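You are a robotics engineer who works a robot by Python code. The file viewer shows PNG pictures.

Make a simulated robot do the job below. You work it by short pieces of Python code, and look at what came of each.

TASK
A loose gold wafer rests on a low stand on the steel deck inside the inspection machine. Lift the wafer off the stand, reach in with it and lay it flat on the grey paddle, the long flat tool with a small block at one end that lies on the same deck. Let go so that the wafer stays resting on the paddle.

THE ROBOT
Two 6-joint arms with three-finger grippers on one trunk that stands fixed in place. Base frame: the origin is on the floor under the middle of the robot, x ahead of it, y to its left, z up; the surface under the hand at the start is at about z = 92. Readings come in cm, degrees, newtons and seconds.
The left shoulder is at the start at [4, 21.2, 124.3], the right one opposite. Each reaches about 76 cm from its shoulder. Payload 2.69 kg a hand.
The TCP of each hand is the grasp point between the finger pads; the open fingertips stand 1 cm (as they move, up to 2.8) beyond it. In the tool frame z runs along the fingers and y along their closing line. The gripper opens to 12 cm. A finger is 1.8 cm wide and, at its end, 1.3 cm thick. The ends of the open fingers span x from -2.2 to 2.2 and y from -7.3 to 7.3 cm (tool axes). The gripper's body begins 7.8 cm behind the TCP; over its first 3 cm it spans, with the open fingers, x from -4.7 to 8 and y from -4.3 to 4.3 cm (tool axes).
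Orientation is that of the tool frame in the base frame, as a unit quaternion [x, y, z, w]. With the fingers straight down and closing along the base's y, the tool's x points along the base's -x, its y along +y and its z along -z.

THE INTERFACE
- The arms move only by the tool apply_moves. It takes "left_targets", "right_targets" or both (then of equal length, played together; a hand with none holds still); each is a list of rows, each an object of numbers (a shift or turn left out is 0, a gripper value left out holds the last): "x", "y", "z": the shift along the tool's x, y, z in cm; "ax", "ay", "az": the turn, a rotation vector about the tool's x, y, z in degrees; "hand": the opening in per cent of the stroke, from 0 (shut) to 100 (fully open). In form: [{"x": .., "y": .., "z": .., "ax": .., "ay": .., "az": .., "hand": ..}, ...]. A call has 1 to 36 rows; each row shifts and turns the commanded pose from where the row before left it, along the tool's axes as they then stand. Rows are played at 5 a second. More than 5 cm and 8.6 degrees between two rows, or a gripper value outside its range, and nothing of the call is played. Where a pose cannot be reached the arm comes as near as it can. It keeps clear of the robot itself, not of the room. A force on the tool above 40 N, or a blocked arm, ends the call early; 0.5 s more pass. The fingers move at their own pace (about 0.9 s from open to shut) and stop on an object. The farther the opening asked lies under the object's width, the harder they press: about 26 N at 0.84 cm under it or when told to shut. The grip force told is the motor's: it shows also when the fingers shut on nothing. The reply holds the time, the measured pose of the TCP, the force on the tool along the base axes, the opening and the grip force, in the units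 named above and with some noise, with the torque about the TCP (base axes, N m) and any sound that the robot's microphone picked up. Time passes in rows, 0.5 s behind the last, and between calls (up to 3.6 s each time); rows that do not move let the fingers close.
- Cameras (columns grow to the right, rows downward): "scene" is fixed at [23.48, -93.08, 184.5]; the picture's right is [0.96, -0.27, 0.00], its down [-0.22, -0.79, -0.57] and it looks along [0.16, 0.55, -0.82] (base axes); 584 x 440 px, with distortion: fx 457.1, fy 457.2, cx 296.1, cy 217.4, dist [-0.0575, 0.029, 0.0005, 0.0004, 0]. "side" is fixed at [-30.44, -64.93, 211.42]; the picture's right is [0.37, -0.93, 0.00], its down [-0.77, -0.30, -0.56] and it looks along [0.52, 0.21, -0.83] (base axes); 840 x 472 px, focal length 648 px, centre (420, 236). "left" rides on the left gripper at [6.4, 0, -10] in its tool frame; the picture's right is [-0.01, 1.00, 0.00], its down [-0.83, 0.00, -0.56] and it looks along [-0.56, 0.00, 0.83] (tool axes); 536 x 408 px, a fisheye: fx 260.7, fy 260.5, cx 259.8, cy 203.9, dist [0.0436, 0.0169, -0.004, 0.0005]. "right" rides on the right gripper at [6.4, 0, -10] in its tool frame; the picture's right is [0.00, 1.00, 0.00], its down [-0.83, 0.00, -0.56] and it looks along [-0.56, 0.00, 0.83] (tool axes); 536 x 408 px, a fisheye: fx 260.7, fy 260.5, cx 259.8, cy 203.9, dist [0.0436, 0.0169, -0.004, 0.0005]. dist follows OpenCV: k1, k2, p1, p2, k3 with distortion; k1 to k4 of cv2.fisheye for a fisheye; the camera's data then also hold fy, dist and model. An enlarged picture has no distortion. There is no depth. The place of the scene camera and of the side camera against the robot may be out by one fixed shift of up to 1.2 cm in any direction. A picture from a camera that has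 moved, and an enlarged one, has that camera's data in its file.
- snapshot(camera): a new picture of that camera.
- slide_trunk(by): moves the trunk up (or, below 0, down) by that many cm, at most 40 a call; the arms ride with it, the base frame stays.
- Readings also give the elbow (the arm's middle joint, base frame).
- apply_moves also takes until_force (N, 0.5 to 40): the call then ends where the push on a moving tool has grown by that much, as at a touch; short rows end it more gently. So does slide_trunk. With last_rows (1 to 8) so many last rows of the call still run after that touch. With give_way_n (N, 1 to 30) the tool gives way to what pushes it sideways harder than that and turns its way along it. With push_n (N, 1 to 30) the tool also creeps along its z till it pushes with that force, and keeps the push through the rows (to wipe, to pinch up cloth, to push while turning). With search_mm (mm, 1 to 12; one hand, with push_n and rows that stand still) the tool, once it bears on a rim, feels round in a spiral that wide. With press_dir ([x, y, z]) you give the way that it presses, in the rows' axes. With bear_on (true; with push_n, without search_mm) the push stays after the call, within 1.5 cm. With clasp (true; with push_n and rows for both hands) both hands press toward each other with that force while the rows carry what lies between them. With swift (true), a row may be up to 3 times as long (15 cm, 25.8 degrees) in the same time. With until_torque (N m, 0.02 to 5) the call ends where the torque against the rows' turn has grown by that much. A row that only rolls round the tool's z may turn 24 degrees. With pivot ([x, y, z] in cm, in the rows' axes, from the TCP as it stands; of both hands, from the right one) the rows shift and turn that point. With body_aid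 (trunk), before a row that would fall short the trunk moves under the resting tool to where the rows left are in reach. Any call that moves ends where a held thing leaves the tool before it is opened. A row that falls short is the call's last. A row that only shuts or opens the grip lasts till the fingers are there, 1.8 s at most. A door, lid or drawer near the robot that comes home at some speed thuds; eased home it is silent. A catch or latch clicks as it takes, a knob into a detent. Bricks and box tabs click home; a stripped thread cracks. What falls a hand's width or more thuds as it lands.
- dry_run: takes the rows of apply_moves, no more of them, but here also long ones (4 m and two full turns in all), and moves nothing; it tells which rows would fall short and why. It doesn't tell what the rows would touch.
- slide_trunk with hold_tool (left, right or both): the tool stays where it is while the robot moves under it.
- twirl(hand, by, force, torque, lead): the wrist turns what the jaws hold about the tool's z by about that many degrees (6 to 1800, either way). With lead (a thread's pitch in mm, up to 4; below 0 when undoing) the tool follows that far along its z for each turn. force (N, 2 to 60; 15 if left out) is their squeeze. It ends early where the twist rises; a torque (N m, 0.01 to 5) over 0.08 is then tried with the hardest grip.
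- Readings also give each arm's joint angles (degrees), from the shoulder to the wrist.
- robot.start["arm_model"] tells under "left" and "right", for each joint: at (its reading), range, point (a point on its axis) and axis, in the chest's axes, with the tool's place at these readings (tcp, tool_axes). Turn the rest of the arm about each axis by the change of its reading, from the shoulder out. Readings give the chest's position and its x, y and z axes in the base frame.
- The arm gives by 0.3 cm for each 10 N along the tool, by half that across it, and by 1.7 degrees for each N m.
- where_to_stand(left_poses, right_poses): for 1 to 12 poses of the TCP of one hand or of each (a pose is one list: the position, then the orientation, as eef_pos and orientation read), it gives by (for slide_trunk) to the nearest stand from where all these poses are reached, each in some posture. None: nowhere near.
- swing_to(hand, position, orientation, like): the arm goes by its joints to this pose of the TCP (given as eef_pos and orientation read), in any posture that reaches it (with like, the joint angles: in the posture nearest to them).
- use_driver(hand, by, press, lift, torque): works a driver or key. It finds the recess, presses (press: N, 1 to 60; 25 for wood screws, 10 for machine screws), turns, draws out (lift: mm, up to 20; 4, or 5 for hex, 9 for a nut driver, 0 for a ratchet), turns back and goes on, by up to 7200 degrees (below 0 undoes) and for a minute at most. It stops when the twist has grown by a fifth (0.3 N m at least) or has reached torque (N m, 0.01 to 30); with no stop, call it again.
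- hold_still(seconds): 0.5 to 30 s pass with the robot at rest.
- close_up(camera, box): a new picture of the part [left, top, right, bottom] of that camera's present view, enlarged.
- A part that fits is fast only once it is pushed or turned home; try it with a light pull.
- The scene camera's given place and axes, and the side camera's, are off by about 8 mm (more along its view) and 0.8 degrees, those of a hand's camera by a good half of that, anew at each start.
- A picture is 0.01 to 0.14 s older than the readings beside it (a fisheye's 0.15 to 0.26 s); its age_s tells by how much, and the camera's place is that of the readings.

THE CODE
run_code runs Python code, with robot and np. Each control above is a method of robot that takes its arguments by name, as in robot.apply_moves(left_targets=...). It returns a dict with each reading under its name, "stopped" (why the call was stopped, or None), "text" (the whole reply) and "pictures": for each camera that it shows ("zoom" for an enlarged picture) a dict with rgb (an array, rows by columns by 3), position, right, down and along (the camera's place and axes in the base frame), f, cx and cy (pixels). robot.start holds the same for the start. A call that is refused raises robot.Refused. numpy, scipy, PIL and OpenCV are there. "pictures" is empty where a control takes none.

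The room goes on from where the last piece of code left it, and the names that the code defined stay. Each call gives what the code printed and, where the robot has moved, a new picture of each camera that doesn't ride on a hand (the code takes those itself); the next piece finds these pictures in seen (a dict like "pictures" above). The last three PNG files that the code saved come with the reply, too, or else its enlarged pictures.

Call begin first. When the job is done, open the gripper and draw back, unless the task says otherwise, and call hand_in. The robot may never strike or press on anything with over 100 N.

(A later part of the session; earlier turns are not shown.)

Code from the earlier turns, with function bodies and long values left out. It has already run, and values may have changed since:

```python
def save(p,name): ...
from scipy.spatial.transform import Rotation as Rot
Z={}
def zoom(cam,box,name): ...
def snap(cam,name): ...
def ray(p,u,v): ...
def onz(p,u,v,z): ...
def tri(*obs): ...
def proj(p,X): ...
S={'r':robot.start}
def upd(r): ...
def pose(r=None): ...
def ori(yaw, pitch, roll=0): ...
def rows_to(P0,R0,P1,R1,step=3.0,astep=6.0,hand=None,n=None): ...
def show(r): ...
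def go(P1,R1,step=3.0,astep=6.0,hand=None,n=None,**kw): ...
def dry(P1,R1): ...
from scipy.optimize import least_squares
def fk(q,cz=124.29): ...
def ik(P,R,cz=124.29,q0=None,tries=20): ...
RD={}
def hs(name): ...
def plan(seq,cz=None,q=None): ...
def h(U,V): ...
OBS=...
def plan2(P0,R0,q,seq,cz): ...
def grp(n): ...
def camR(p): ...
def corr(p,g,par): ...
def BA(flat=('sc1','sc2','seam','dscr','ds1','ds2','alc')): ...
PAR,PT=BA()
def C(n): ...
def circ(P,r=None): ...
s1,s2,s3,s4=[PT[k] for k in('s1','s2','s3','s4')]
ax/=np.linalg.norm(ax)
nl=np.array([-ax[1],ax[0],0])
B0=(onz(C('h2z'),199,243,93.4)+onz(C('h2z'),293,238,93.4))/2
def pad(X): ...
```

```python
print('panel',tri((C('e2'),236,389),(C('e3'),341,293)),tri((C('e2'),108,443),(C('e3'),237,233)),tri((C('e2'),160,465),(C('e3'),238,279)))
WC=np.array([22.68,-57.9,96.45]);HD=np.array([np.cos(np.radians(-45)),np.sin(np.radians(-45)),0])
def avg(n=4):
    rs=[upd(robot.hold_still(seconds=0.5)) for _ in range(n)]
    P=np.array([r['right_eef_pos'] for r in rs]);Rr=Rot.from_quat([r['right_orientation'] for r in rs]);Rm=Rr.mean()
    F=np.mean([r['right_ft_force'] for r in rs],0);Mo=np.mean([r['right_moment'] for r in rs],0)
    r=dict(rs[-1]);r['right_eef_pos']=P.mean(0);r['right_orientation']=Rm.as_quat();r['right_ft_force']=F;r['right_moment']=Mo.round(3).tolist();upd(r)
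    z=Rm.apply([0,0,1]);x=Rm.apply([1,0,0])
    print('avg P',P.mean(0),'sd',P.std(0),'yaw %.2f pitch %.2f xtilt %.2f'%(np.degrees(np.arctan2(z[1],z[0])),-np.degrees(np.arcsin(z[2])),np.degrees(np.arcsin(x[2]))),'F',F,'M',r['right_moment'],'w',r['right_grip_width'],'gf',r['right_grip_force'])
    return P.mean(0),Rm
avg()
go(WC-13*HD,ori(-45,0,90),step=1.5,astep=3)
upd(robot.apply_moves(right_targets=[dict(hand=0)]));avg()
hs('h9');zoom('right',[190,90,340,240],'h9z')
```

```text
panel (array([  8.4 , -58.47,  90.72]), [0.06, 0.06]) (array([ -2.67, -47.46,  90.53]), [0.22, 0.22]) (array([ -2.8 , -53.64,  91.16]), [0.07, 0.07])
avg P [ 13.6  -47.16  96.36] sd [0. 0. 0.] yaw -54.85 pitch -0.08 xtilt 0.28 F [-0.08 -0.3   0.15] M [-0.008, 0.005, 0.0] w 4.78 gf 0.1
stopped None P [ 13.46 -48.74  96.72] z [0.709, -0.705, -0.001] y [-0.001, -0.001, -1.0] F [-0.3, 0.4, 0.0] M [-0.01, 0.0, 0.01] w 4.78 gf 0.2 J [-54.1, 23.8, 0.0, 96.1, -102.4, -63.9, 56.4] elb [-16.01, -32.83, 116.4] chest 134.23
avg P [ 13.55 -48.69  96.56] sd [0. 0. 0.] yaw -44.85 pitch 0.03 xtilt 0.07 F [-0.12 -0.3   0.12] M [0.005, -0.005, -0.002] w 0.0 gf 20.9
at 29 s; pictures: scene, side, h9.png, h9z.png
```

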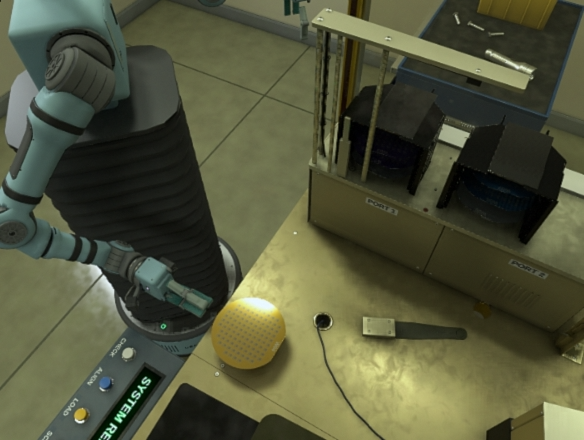

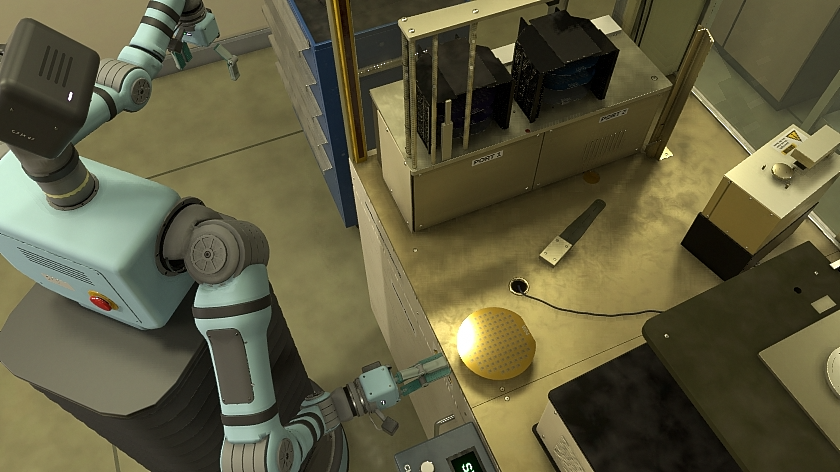

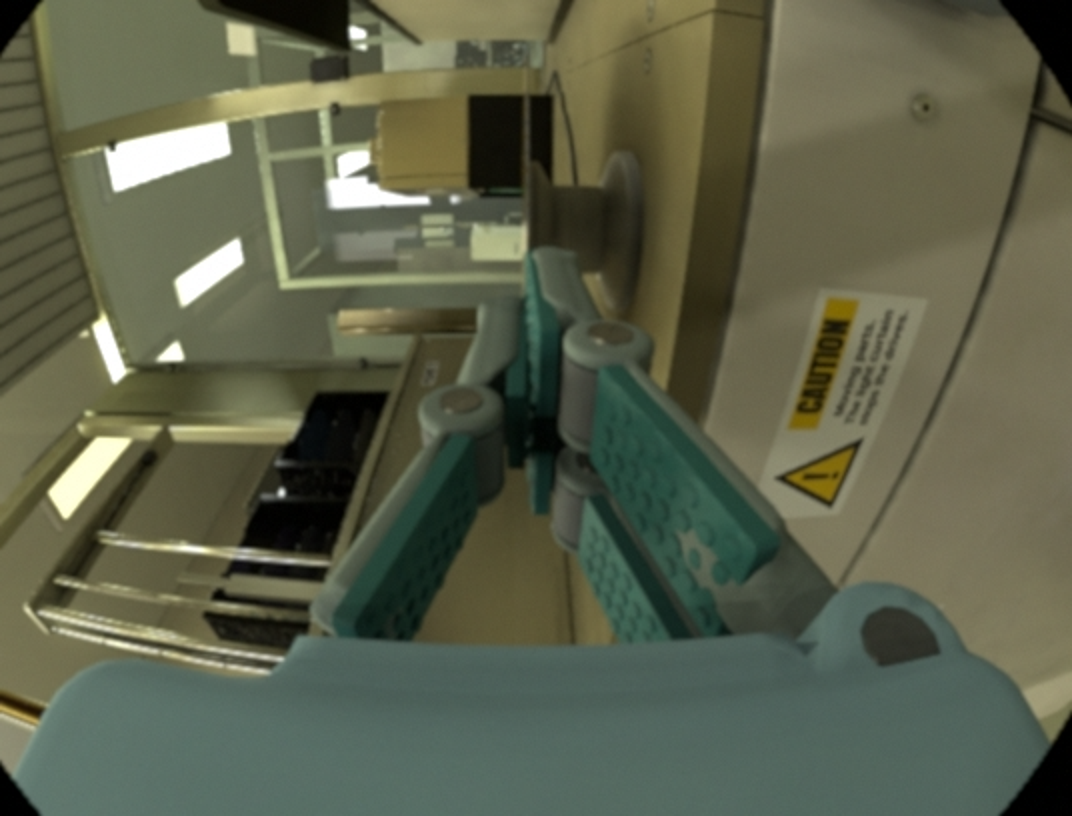

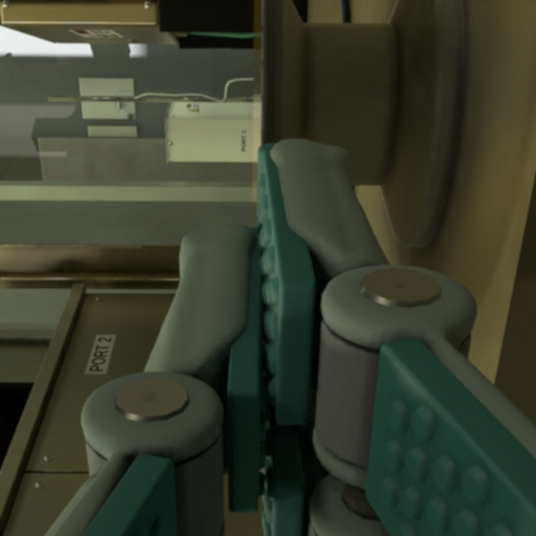

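```python
def totool(n,u,v,x=None,y=None):
    P,R=pose(RD[grp(n)]);o,d=ray(C(n),u,v);o=R.inv().apply(o-P);d=R.inv().apply(d)
    t=(x-o[0])/d[0] if x is not None else (y-o[1])/d[1]
    return o+t*d
print('cam in tool',totool('h9z',262,100,x=6.4), pose(RD['h9'])[1].inv().apply(C('h9z')['position']-pose(RD['h9'])[0]))
for nm,u,v,x in [('pad tip',259,147,2.2),('pad back',272,145,2.2),('tip back',347,150,2.2),('pad base',278,280,2.2),('knuckle',400,287,2.25),('knuckle back',477,305,2.0),('single tip',257,228,.9),('single back',182,238,.9),('single kn',151,399,.95),('single pad base',258,355,.9)]:
    print(nm,totool('h9z',u,v,x=x))
o,d=ray(C('h9z'),262,60);print(o,d)
# near rim along this ray
for u,v in [(262,60),(253,60)]:
    o,d=ray(C('h9z'),u,v);b=(o-WC)[:2]@d[:2];a=d[:2]@d[:2];c=((o-WC)[:2]**2).sum()-7.5**2
    for sg in(-1,1): t=(-b+sg*np.sqrt(b*b-a*c))/a;print(u,sg,o+t*d)
```

```text
cam in tool [  6.4   -0.19 -12.58] [  5.84  -0.14 -10.25]
pad tip [2.2  0.05 2.04]
pad back [2.2  0.24 2.14]
tip back [2.2  1.3  1.93]
pad base [ 2.2   0.19 -2.42]
knuckle [ 2.25  1.36 -2.67]
knuckle back [ 2.    2.18 -2.55]
single tip [0.9  0.04 2.25]
single back [ 0.9  -1.08  1.84]
single kn [ 0.95 -1.12 -2.68]
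single pad base [ 0.9   0.02 -1.65]
[  2.18 -45.6   96.72] [ 0.83 -0.55 -0.02]
262 -1 [ 15.9  -54.69  96.41]
262 1 [ 28.28 -62.89  96.14]
253 -1 [ 15.9  -54.69  96.57]
253 1 [ 28.28 -62.89  96.45]
at 29 s; pictures: none, as the robot has not moved
```

```python
upd(robot.apply_moves(right_targets=[dict(hand=20)]))
r=upd(robot.apply_moves(right_targets=[dict(z=0.47)]*10,until_force=3));show(r);avg(2)
hs('i1') ;zoom('right',[190,90,340,240],'i1z');zoom('scene',[170,260,300,380],'i1s');zoom('side',[380,290,560,400],'i1t')
```

```text
stopped None P [ 16.91 -52.01  96.62] z [0.709, -0.705, -0.001] y [-0.001, -0.001, -1.0] F [-0.1, -0.1, -0.4] M [0.03, 0.03, 0.02] w 2.41 gf 0.1 J [-49.5, 29.9, 0.0, 93.8, -95.4, -62.1, 54.7] elb [-13.56, -35.7, 115.57] chest 134.23
avg P [ 16.89 -51.98  96.63] sd [0. 0. 0.] yaw -44.85 pitch 0.03 xtilt 0.07 F [ 0.   0.4 -0.2] M [0.0, -0.015, 0.025] w 2.41 gf 0.1
at 33 s; pictures: scene, side, i1z.png, i1s.png, i1t.png
```

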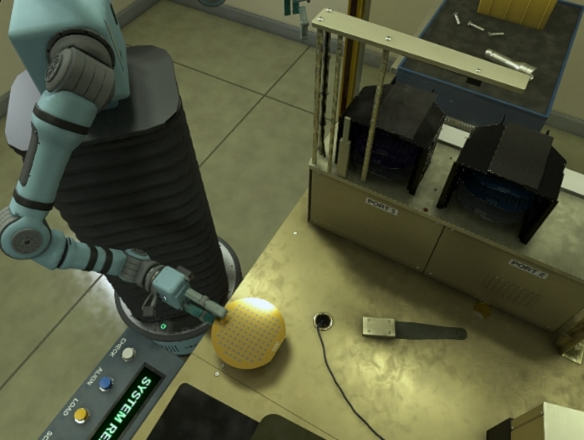

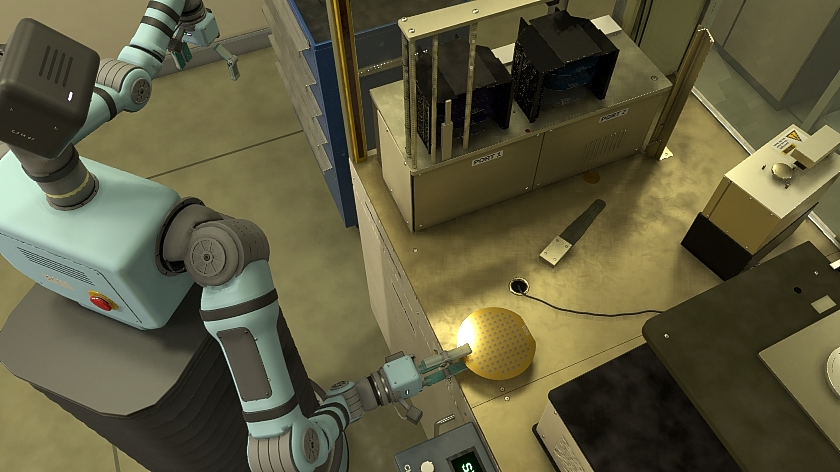

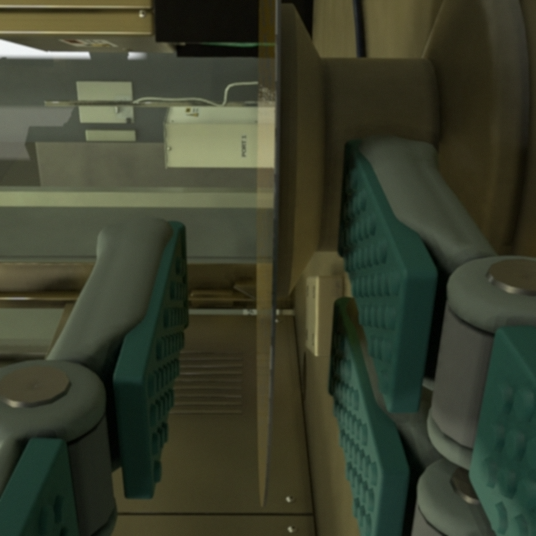

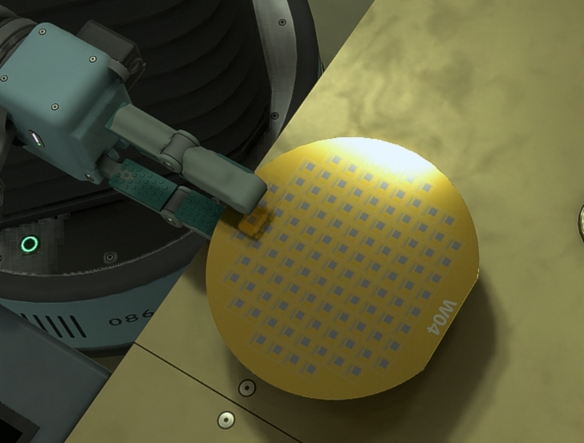

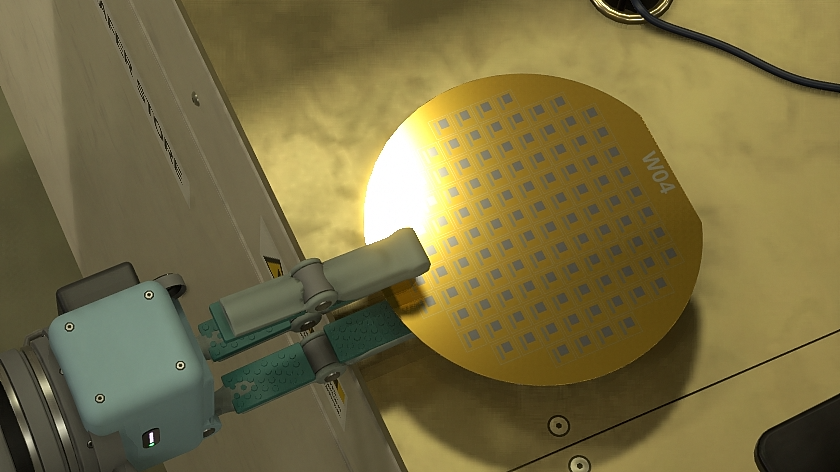

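```python
r=upd(robot.apply_moves(right_targets=[dict(z=0.15,y=0.04),dict(z=0.15,y=0.04),dict(hand=15),dict(hand=11),dict(hand=7),dict()]));show(r);avg(2)
hs('i2') ;zoom('right',[215,110,315,210],'i2z')
```

```text
stopped None P [ 17.12 -52.21  96.67] z [0.709, -0.705, -0.001] y [-0.001, -0.001, -1.0] F [0.4, 0.4, 0.0] M [-0.02, -0.02, -0.01] w 0.78 gf 0.1 J [-49.0, 30.3, 0.0, 93.3, -95.1, -61.9, 54.7] elb [-13.09, -35.74, 115.46] chest 134.23
avg P [ 17.11 -52.21  96.67] sd [0. 0. 0.] yaw -44.85 pitch 0.03 xtilt 0.07 F [ 0.4  -0.15  0.55] M [0.045, 0.0, 0.02] w 0.78 gf 0.1
at 37 s; pictures: scene, side, i2.png, i2z.png
```

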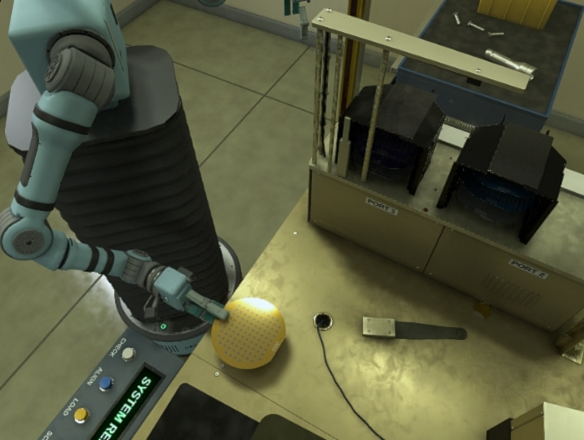

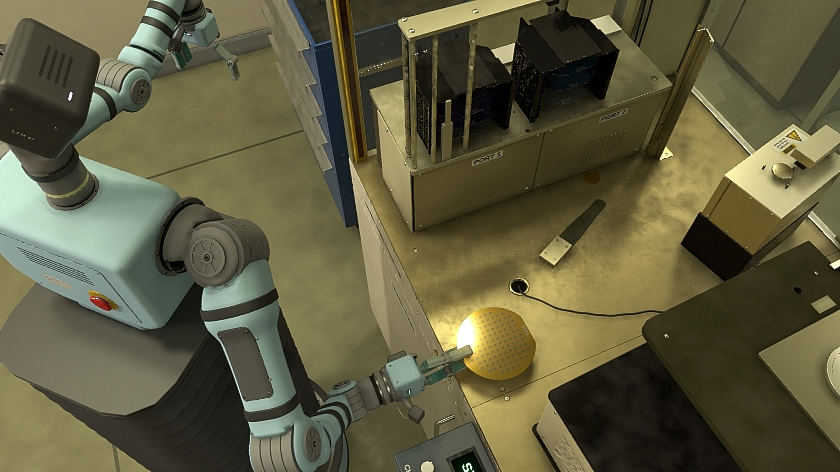

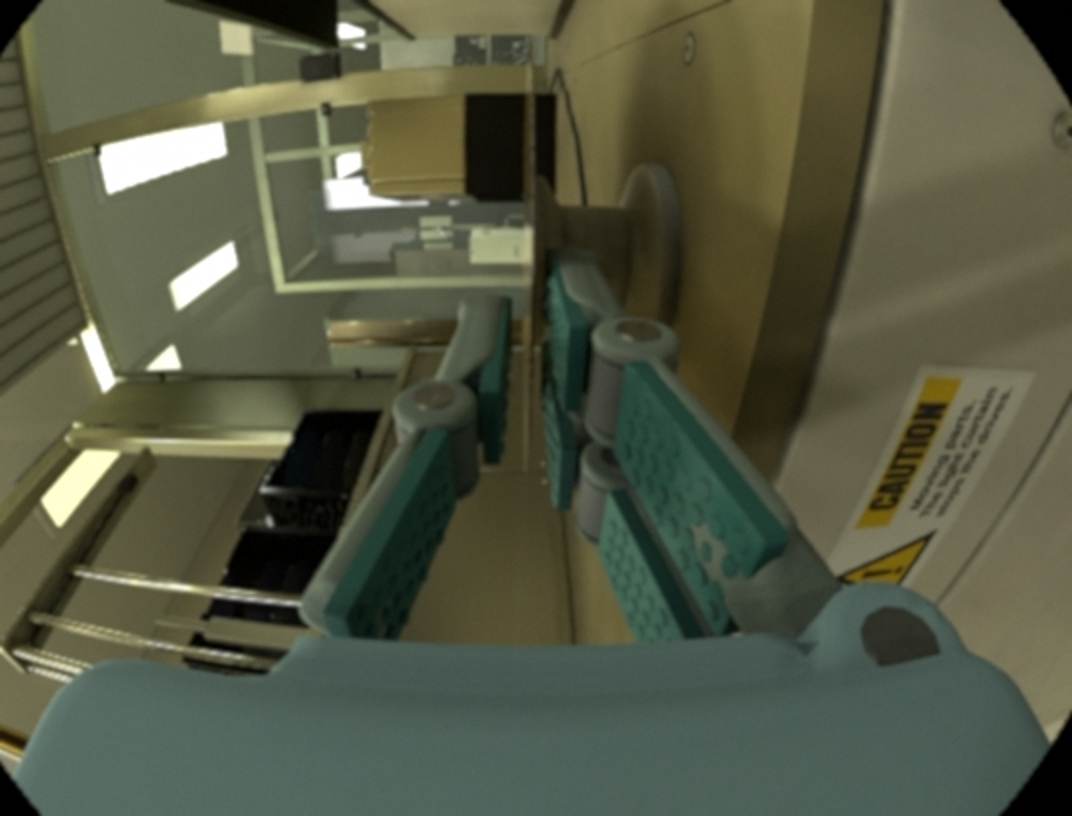

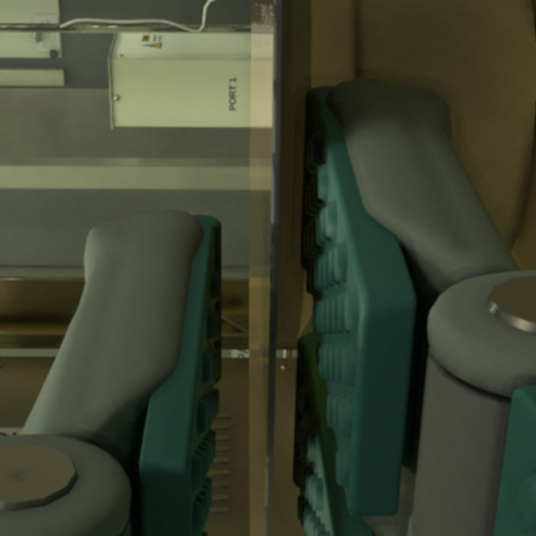

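```python
r=upd(robot.apply_moves(right_targets=[dict(hand=0),dict(),dict()]));show(r);print(r['text']);avg(2)
hs('i3') ;zoom('right',[190,20,390,220],'i3z')
```

```text
stopped None P [ 17.17 -52.2   96.67] z [0.709, -0.705, -0.003] y [-0.002, 0.002, -1.0] F [-0.3, 0.4, 0.0] M [0.01, 0.03, 0.01] w 0.07 gf 21.2 J [-49.1, 30.2, 0.0, 93.3, -95.1, -61.9, 54.8] elb [-13.09, -35.74, 115.46] chest 134.23
clock: 37.9
left_eef_pos: [55.18, 21.17, 111.71]
left_orientation: [0.0, 1.0, 0.0, 0.0]
left_ft_force: [-0.7, -0.4, 0.0]
left_mean force: [-0.26, -0.07, 0.06]
left_moment: [0.01, 0.02, -0.01]
left_grip_width: 11.98
left_grip_force: 0.0
left_joint angles: [68.8, 0.0, 0.0, 46.1, -0.1, -114.9, 0.0]
left_elbow: [32.23, 21.06, 126.07]
right_eef_pos: [17.17, -52.2, 96.67]
right_orientation: [-0.272, 0.654, -0.652, 0.271]
right_ft_force: [-0.3, 0.4, 0.0]
right_mean force: [0.0, -0.04, -0.13]
right_moment: [0.01, 0.03, 0.01]
right_grip_width: 0.07
right_grip_force: 21.2
right_joint angles: [-49.1, 30.2, 0.0, 93.3, -95.1, -61.9, 54.8]
right_elbow: [-13.09, -35.74, 115.46]
right joints allow a turn about the tool's z of: [110.0, -220.0]
trunk travel left (down, up): [-47.0, 2.7]
chest position: [0.02, -0.02, 134.23]
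chest axes: [[1.0, 0.0, -0.0002], [0.0, 1.0, 0.0002], [0.0002, -0.0002, 1.0]]
avg P [ 17.17 -52.2   96.67] sd [0. 0. 0.] yaw -44.85 pitch 0.18 xtilt 0.01 F [-0.05 -0.25 -0.3 ] M [0.015, 0.015, 0.02] w 0.07 gf 21.1
at 39 s; pictures: scene, side, i3.png, i3z.png
```

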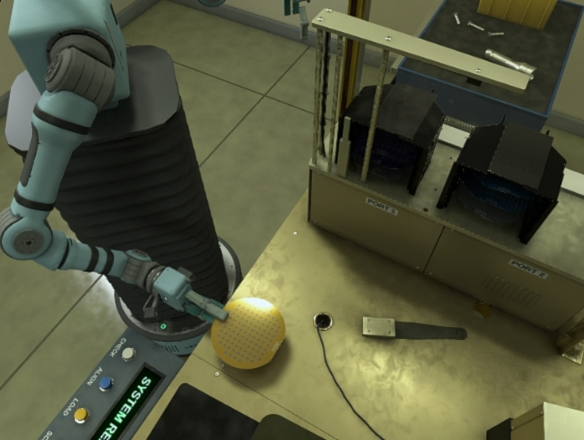

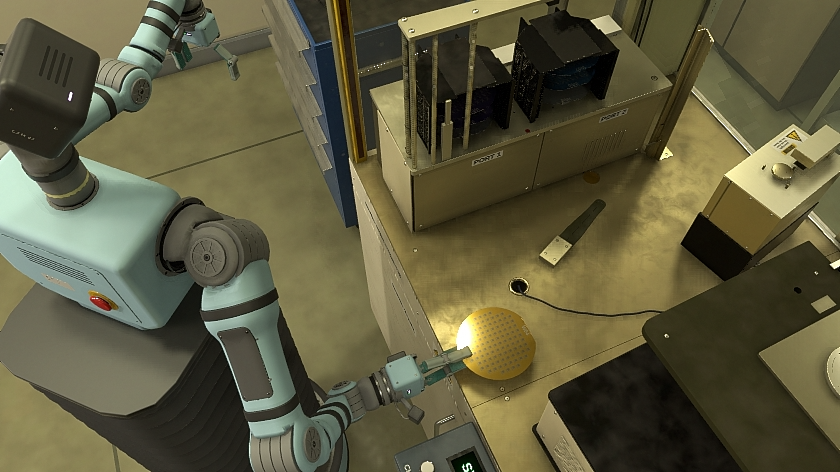

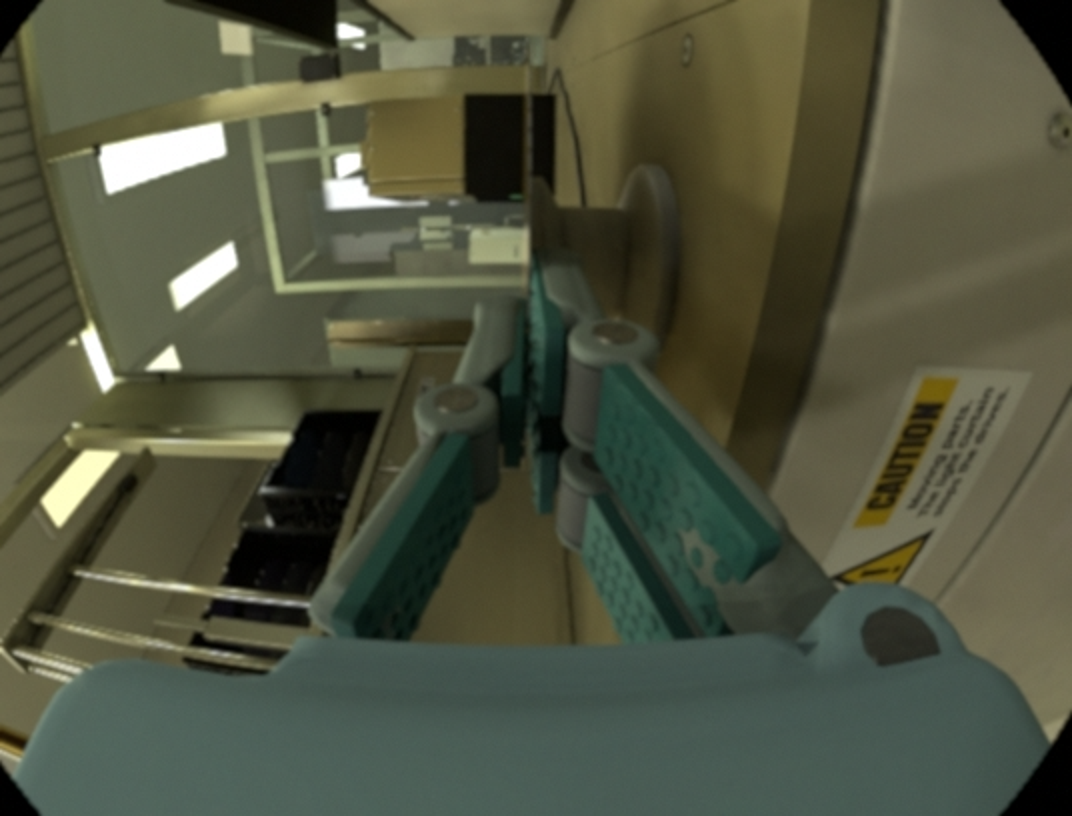

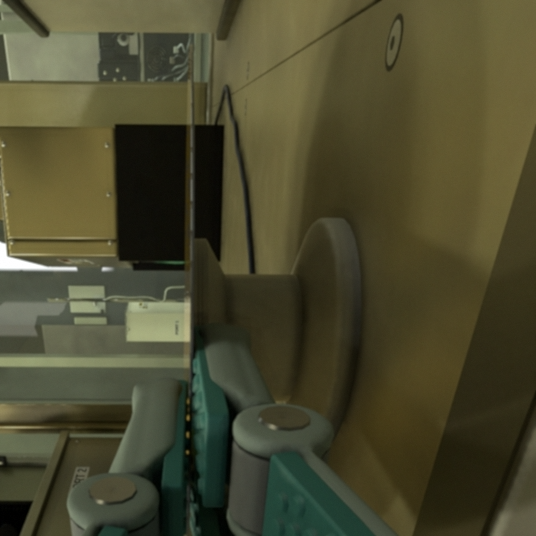

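```python
PG,RG=pose()
r=upd(robot.apply_moves(right_targets=[dict(y=-0.2)]*3+[dict(y=-0.5)]*3+[dict(y=-0.85)]*7));show(r);avg(2)
hs('i4');zoom('side',[380,270,560,400],'i4t')
TC=B0+10.3*ax;print('target',TC, 'wafer in tool',RG.inv().apply(WC-PG))
q=plan2(*pose(),np.array(S['r']['right_joint angles']),[([30,-54,104.7],ori(-45,0,90)),([42,-56,104.7],ori(-45,5,90))],134.2)
for cz in (128,124,120):
    print(cz)
    tip=TC-7.3*HD
    def tp(pitch,zt,back=0): 
        R=ori(-45,pitch,90);T=tip.copy()-back*HD;T[2]=zt;return T-2.5*R.apply([0,0,1]),R
    plan2([42,-56,104.7],ori(-45,5,90),q,[([42,-56,104.7],ori(-45,5,90)),tp(15,103,-1.8),tp(15,95.4,-1.8),tp(35,93.8),tp(50,93.2),tp(50,97,3)],cz)
```

```text
stopped None P [ 17.27 -52.12 104.58] z [0.709, -0.705, 0.002] y [0.004, 0.002, -1.0] F [1.1, -0.1, 0.5] M [-0.02, 0.02, -0.02] w 0.07 gf 21.6 J [-63.9, 45.1, 0.0, 115.2, -79.4, -74.9, 44.9] elb [-13.24, -41.72, 122.77] chest 134.23
avg P [ 17.27 -52.11 104.57] sd [0.   0.   0.01] yaw -44.92 pitch -0.12 xtilt -0.30 F [-0.05 -0.3  -0.3 ] M [0.04, -0.005, -0.015] w 0.07 gf 21.7
target [ 62.04 -67.42  92.2 ] wafer in tool [0.16 0.2  7.93]
[ 30.  -54.  104.7] q [-38.  46.   0. 109. -65. -62.  27.] emax 0.0 jump 5 elb [ -6. -42. 116.] wr [ 14. -38. 105.]
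[ 42.  -56.  104.7] q [-10.  40.   0.  94. -50. -47.   4.] emax 0.0 jump 5 elb [  3. -40. 111.] wr [ 26. -40. 107.]
128
[ 42.  -56.  104.7] q [-12.  50.   0. 106. -36. -58.  -2.] emax 0.0 jump 14 elb [  3. -44. 109.] wr [ 26. -40. 107.]
[ 56.44 -61.83 103.65] q [ 32.  36.   0.  59. -22. -34. -35.] emax 0.0 jump 10 elb [ 19. -38. 109.] wr [ 41. -47. 109.]
[ 56.44 -61.83  96.05] q [ 37.  31.   0.  35. -56. -19.  -5.] emax 0.0 jump 17 elb [ 21. -36. 109.] wr [ 41. -47. 102.]
[ 55.43 -60.81  95.23] q [ 38.  34.   0.  46.  -2. -40. -54.] emax 0.0 jump 23 elb [ 21. -38. 111.] wr [ 43. -48. 108.]
[ 55.74 -61.13  95.12] q [ 62.  34.   0.  12.   4. -40. -73.] emax 0.28 jump 19 elb [ 27. -38. 119.] wr [ 45. -51. 112.]
[ 53.62 -59.    98.92] q [ 43.  38.   0.  54.  11. -66. -65.] emax 0.0 jump 29 elb [ 22. -39. 113.] wr [ 44. -49. 116.]
124
[ 42.  -56.  104.7] q [-13.  59.   0. 113. -29. -64.  -1.] emax 0.0 jump 21 elb [  3. -46. 109.] wr [ 26. -40. 107.]
[ 56.44 -61.83 103.65] q [ 33.  38.   0.  66. -15. -41. -42.] emax 0.0 jump 9 elb [ 19. -39. 106.] wr [ 41. -47. 109.]
[ 56.44 -61.83  96.05] q [ 33.  33.   0.  51. -32. -28. -27.] emax 0.0 jump 7 elb [ 20. -37. 105.] wr [ 41. -47. 102.]
[ 55.43 -60.81  95.23] q [ 38.  37.   0.  55.   1. -49. -56.] emax 0.0 jump 13 elb [ 21. -39. 107.] wr [ 43. -48. 108.]
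[ 55.74 -61.13  95.12] q [ 57.  36.   0.  31.   7. -55. -72.] emax 0.0 jump 12 elb [ 25. -38. 113.] wr [ 46. -51. 112.]
[ 53.62 -59.    98.92] q [ 46.  39.   0.  59.  12. -73. -66.] emax 0.0 jump 17 elb [ 22. -40. 110.] wr [ 44. -49. 116.]
120
[ 42.  -56.  104.7] q [-15.  70.   0. 118. -21. -71.   3.] emax 0.0 jump 30 elb [  4. -49. 110.] wr [ 26. -40. 107.]
[ 56.44 -61.83 103.65] q [ 35.  40.   0.  71. -10. -47. -47.] emax 0.0 jump 10 elb [ 19. -40. 103.] wr [ 41. -47. 109.]
[ 56.44 -61.83  96.05] q [ 32.  36.   0.  60. -21. -35. -36.] emax 0.0 jump 5 elb [ 19. -38. 101.] wr [ 41. -47. 102.]
[ 55.43 -60.81  95.23] q [ 39.  39.   0.  61.   4. -56. -58.] emax 0.0 jump 9 elb [ 21. -39. 104.] wr [ 43. -48. 108.]
[ 55.74 -61.13  95.12] q [ 57.  37.   0.  39.   8. -63. -72.] emax 0.0 jump 10 elb [ 25. -39. 110.] wr [ 46. -51. 112.]
[ 53.62 -59.    98.92] q [ 50.  40.   0.  62.  12. -79. -67.] emax 0.0 jump 13 elb [ 23. -40. 108.] wr [ 44. -49. 116.]
at 44 s; pictures: scene, side, i4.png, i4t.png
```

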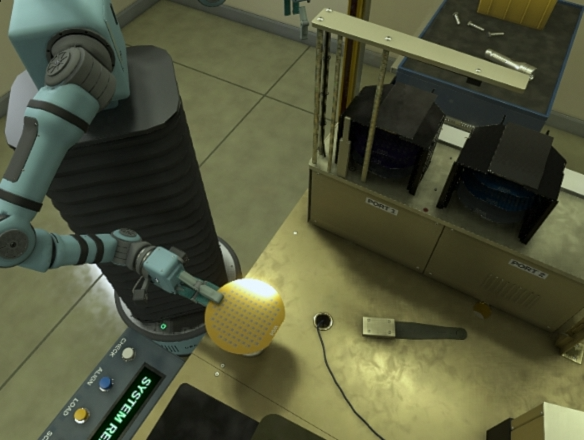

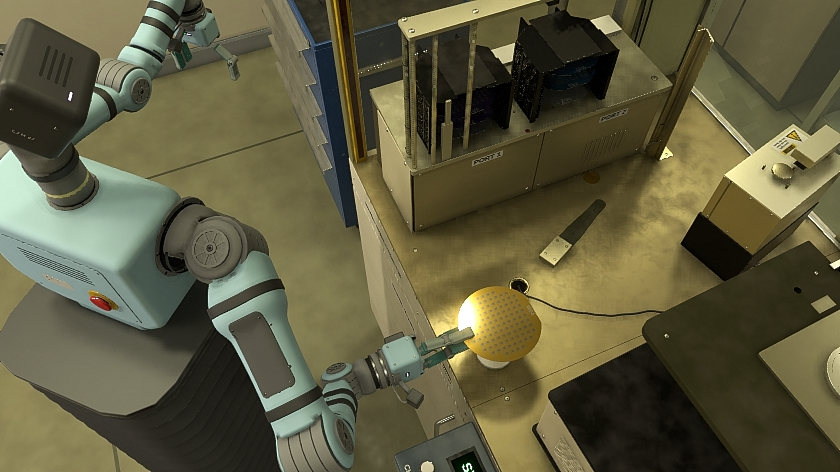

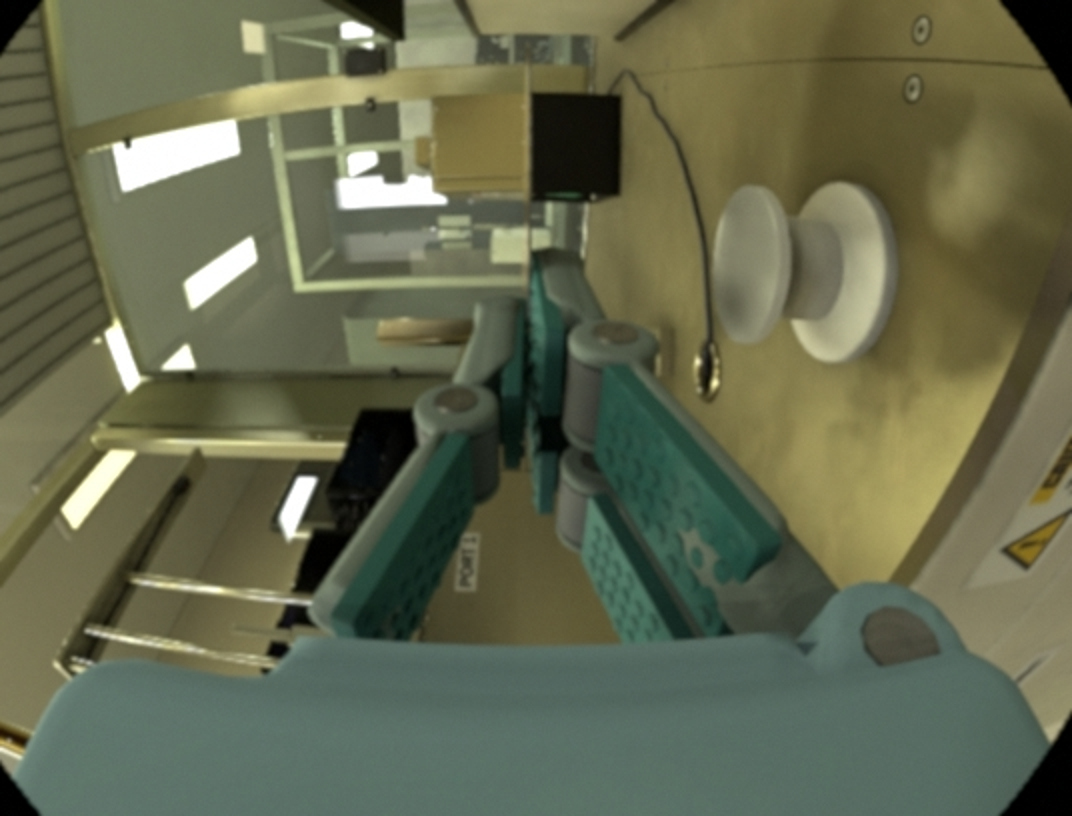

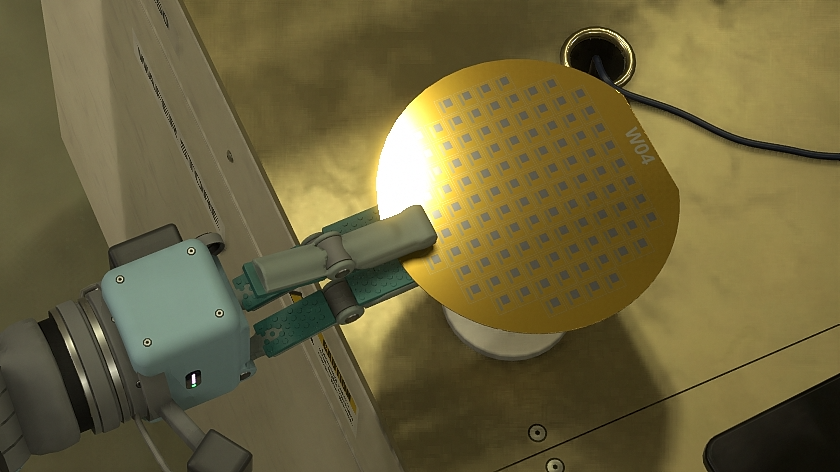

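```python
go([30,-54,104.7],ori(-45,0,90),step=1.0,astep=2)
go([46,-57,104.7],ori(-45,4,90),step=1.0,astep=2)
r=upd(robot.slide_trunk(by=-10,hold_tool='right'));show(r)
hs('i5')
```

```text
stopped None P [ 29.8  -54.12 104.82] z [0.706, -0.708, -0.005] y [-0.004, 0.003, -1.0] F [0.6, 0.3, -0.5] M [0.02, 0.01, -0.01] w 0.07 gf 21.1 J [-38.4, 46.2, 0.0, 109.2, -64.7, -62.8, 27.1] elb [-6.43, -42.48, 116.53] chest 134.23
stopped None P [ 46.12 -57.02 104.77] z [0.705, -0.705, -0.069] y [-0.051, 0.046, -0.998] F [-0.2, 0.2, -1.1] M [0.03, 0.02, 0.03] w 0.07 gf 20.9 J [0.6, 35.7, 0.0, 83.6, -53.7, -41.0, 2.4] elb [7.09, -38.21, 110.42] chest 134.23
stopped None P [ 46.06 -56.96 104.95] z [0.706, -0.706, -0.063] y [-0.046, 0.042, -0.998] F [1.3, -0.3, -0.8] M [0.01, 0.0, -0.01] w 0.07 gf 21.4 J [-0.8, 48.7, 0.0, 102.1, -31.2, -54.9, -11.4] elb [6.4, -43.19, 105.3] chest 124.62
at 53 s; pictures: scene, side, i5.png
```

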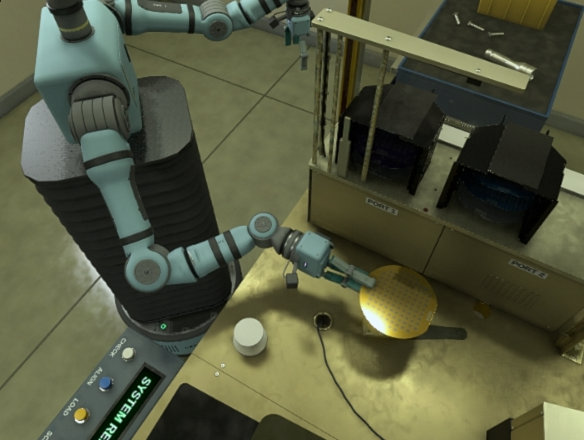

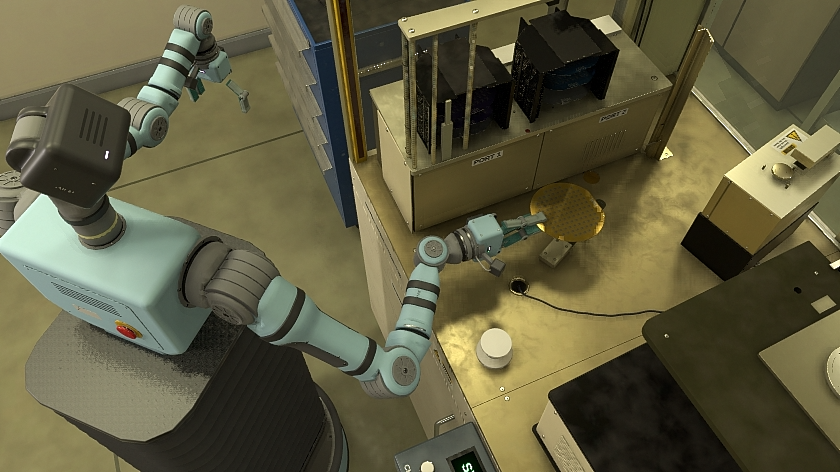

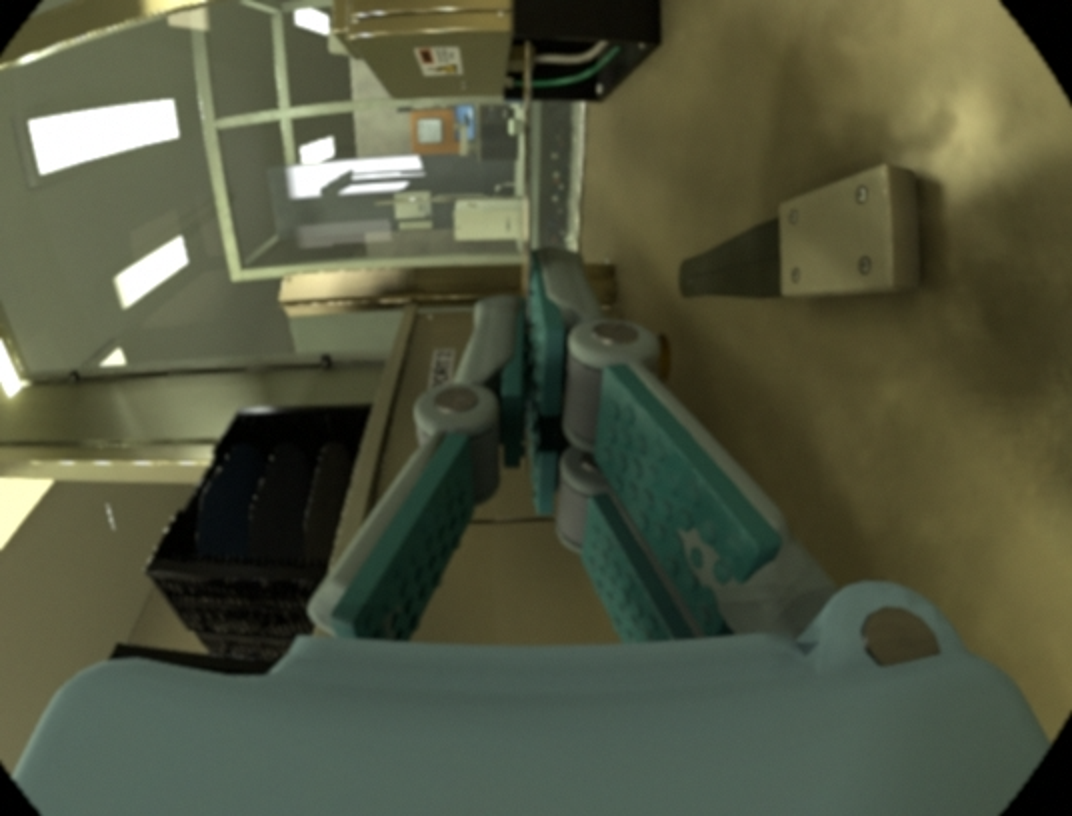

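```python
for k,(U,V) in dict(s1=(865,265),s2=(796,274),s3=(794,216),s4=(862,194)).items():
    print(k,onz(C('i5'),*h(U,V),93.43)-PT[k]) if False else None
_g=grp
def grp(n):
    if n[0] in 'ijk' and abs(Z[n]['position'][2])<170: return n[:2]
    if n[0] in 'ijk': return 'scene' if abs(Z[n]['position'][2]-184.5)<1 else 'side'
    return _g(n)
for k,(U,V) in dict(s1=(865,265),s2=(796,274),s3=(794,216),s4=(862,194)).items():
    print(k,onz(C('i5'),*h(U,V),93.43)-PT[k])
print('wafer ctr',circ([onz(C('i4t'),u,v,104.45) for u,v in [(376,185),(520,59),(680,205),(540,332)]]), pose(RD['i4'])[0]+pose(RD['i4'])[1].apply([0.16,0,7.93]))
FAR=TC+6.93*HD;FAR[2]=91.95
def place(alpha,gap):
    R=ori(-45,alpha,90);return FAR+[0,0,gap]-R.apply([0.16,0,14.86]),R
P,R=place(16,6);print(P);go(P,R,step=0.8,astep=1.5)
P,R=place(16,2.5);go(P,R,step=0.5,astep=1.5);avg(3)
hs('j1');zoom('right',[220,40,420,240],'j1z');zoom('scene',[340,240,520,375],'j1s')
```

```text
s1 [-0.17  0.07 -0.02]
s2 [-0.21  0.05 -0.  ]
s3 [-0.18  0.07 -0.01]
s4 [-0.18  0.06  0.03]
wafer ctr (array([ 22.89, -57.68,   7.56]), np.float64(0.023583850374625293)) [ 22.77 -57.82 104.59]
[ 56.95 -62.11 102.05]
stopped None P [ 56.98 -62.16 101.9 ] z [0.679, -0.681, -0.276] y [-0.194, 0.195, -0.961] F [-1.1, 0.7, -0.4] M [0.02, 0.01, 0.0] w 0.07 gf 21.8 J [34.2, 36.5, 0.0, 60.2, -18.0, -37.0, -40.2] elb [19.39, -38.75, 106.84] chest 124.62
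stopped None P [ 57.1  -62.26  98.54] z [0.681, -0.678, -0.277] y [-0.195, 0.196, -0.961] F [0.0, 0.2, -0.1] M [0.03, 0.05, 0.02] w 0.07 gf 21.1 J [34.1, 34.7, 0.0, 53.1, -24.4, -30.7, -34.4] elb [19.76, -38.06, 106.34] chest 124.62
avg P [ 57.09 -62.25  98.56] sd [0. 0. 0.] yaw -44.91 pitch 16.02 xtilt -0.05 F [-0.13 -0.33 -0.33] M [0.003, 0.017, -0.023] w 0.07 gf 21.0
at 61 s; pictures: scene, side, j1.png, j1z.png, j1s.png
```

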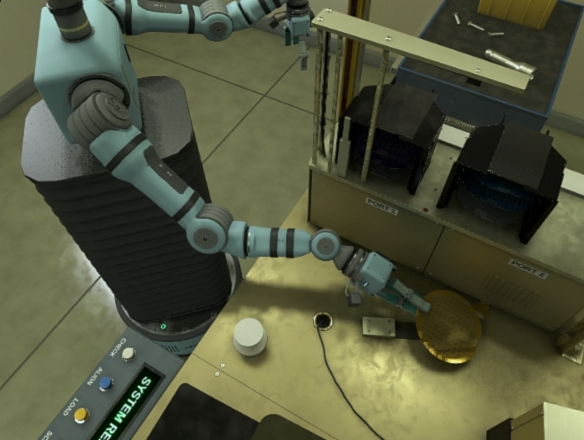

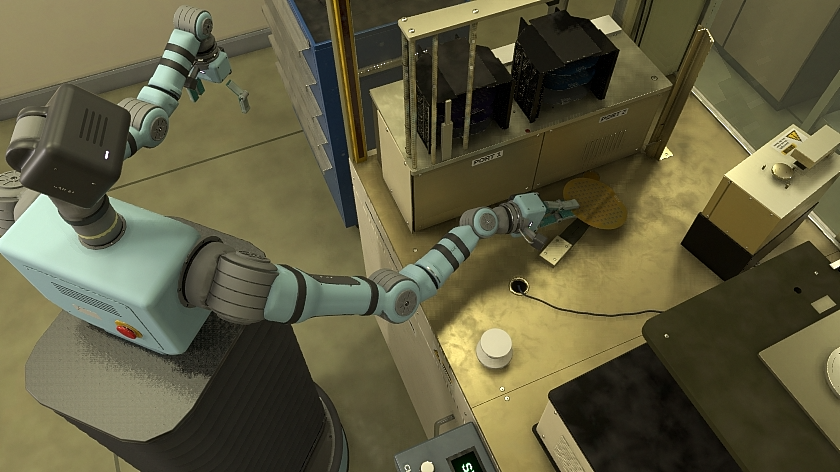

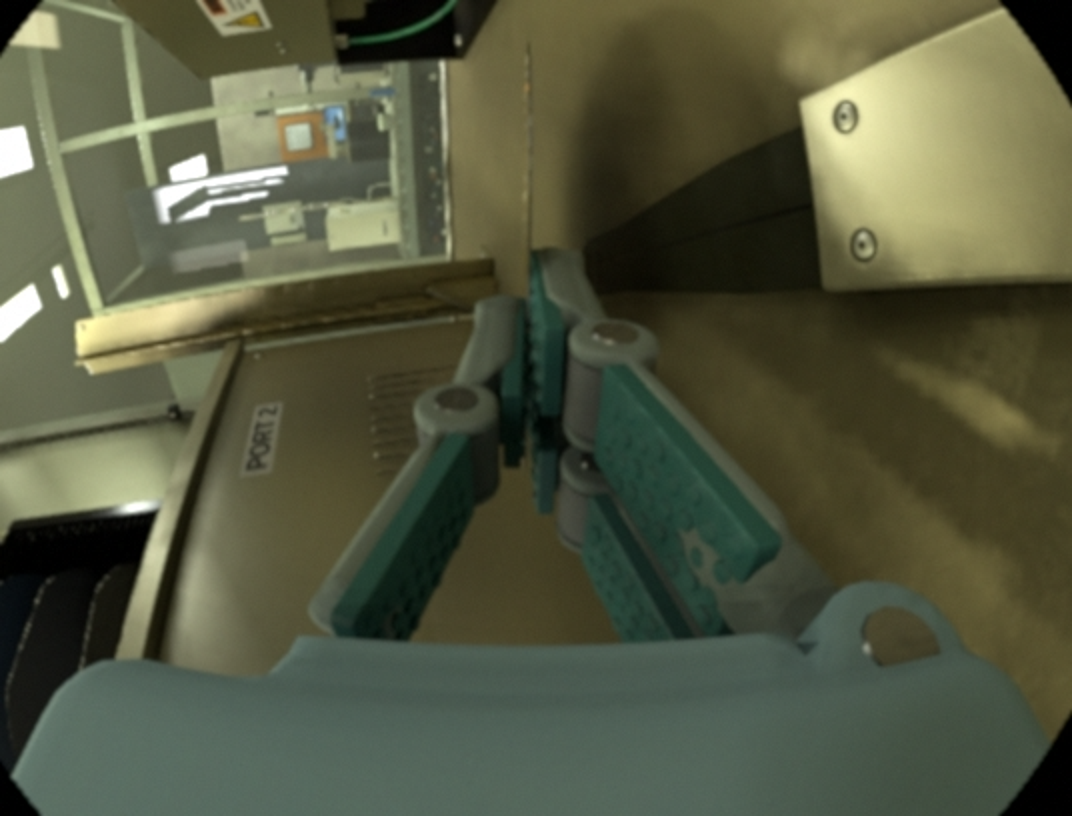

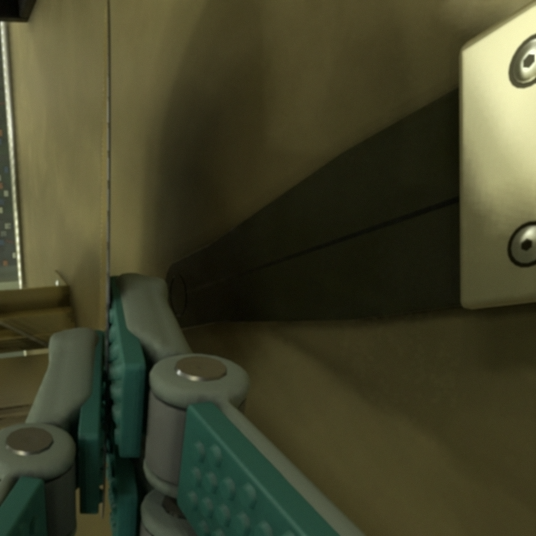

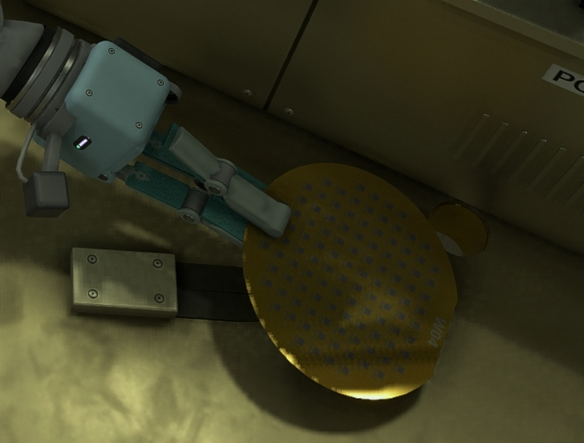

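```python
for k,(n,u,v) in dict(s2=('j1',*h(863,244)),s3=('j1',*h(846,116))).items(): print(k,onz(C(n),u,v,93.43)-PT[k])
print('ring',proj(C('j1z'),PT['ring']),' seen ~ (177,295)', pad(onz(C('j1z'),177,295,92.2)))
print('centerline',pad(onz(C('j1z'),455,202,92.2)),pad(onz(C('j1z'),300,255,92.2)))
print('edges',pad(onz(C('j1z'),338,156,92.2)),pad(onz(C('j1z'),400,319,92.2)))
P,R=pose(RD['j1'])
def onplane(p,u,v,P,n):
    o,d=ray(p,u,v);return o+d*((P-o)@n)/(d@n)
ptsw=[R.inv().apply(onplane(C('j1s'),u,v,P,R.apply([0,1,0]))-P)[[0,2]] for u,v in [(243,265),(330,163),(455,280),(385,399),(290,362),(410,203)]]
print('wafer in tool (x,z)',circ(ptsw))
print('flat in tool',[R.inv().apply(onplane(C('j1s'),u,v,P,R.apply([0,1,0]))-P) for u,v in [(457,303),(428,383)]])
fe=P+R.apply([0.16,0,14.86]);print('far edge',fe,'flat-lying centre',pad(fe-6.93*HD))
```

```text
s2 [-0.24  0.15 -0.  ]
s3 [-0.23  0.23 -0.01]
ring [[172.37 295.86]]  seen ~ (177,295) [13.61 -0.01 92.2 ]
centerline [ 0.91  0.08 92.2 ] [ 5.52  0.07 92.2 ]
edges [ 3.94 -1.78 92.2 ] [ 2.25  2.03 92.2 ]
wafer in tool (x,z) (array([0.23, 7.84, 7.47]), np.float64(0.10175937643822497))
flat in tool [array([-2.42, -0.  , 14.8 ]), array([ 3.57, -0.  , 14.69])]
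far edge [ 67.09 -72.45  94.46] flat-lying centre [10.49 -0.07 94.46]
at 61 s; pictures: none, as the robot has not moved
```

```python
def mv(d,n=1,hand=None,**kw):
    P,R=pose();s=R.inv().apply(np.array(d,float))/n
    row=dict(x=float(s[0]),y=float(s[1]),z=float(s[2]))
    if hand is not None: row['hand']=hand
    return upd(robot.apply_moves(right_targets=[row]*n,**kw))
def load(n=5):
    rs=[upd(robot.hold_still(seconds=0.5)) for _ in range(n)]
    R=pose()[1]
    return np.mean([r['right_ft_force'] for r in rs],0)[2],np.mean([r['right_moment'] for r in rs],0)@R.apply([1,0,0])
show(mv([0,0,-2.1],n=8,until_force=2))
f0,m0=load(8);print('base',f0,m0,pose()[0])
for i in range(8):
    mv([0,0,-0.1]);f,m=load(5);P,R=pose()
    print(i,'TCP z',P[2],'far z %.2f'%(P+R.apply([0.2,0,14.8]))[2],'dFz %.2f dM %.3f'%(f-f0,m-m0))
    if abs(m-m0)>0.04: break
hs('j2');zoom('right',[220,40,420,240],'j2z');zoom('right',[235,60,315,140],'j2y');zoom('scene',[340,240,520,375],'j2s')
```

```text
stopped None P [ 56.82 -62.11  96.67] z [0.681, -0.679, -0.276] y [-0.195, 0.195, -0.961] F [-0.6, -0.8, -0.4] M [-0.02, 0.03, 0.03] w 0.07 gf 21.4 J [34.4, 33.4, 0.0, 48.8, -29.8, -27.4, -29.3] elb [19.87, -37.59, 106.37] chest 124.62
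base -0.47500000000000003 -0.007952528385444512 [ 56.84 -62.13  96.62]
0 TCP z 96.57 far z 92.49 dFz -0.04 dM -0.009
1 TCP z 96.28 far z 92.20 dFz -0.08 dM -0.023
2 TCP z 96.12 far z 92.04 dFz -0.11 dM -0.016
3 TCP z 96.18 far z 92.10 dFz 0.26 dM 0.022
4 TCP z 96.13 far z 92.07 dFz 0.68 dM 0.024
5 TCP z 95.86 far z 91.82 dFz 0.59 dM 0.093
at 86 s; pictures: scene, side, j2z.png, j2y.png, j2s.png
```

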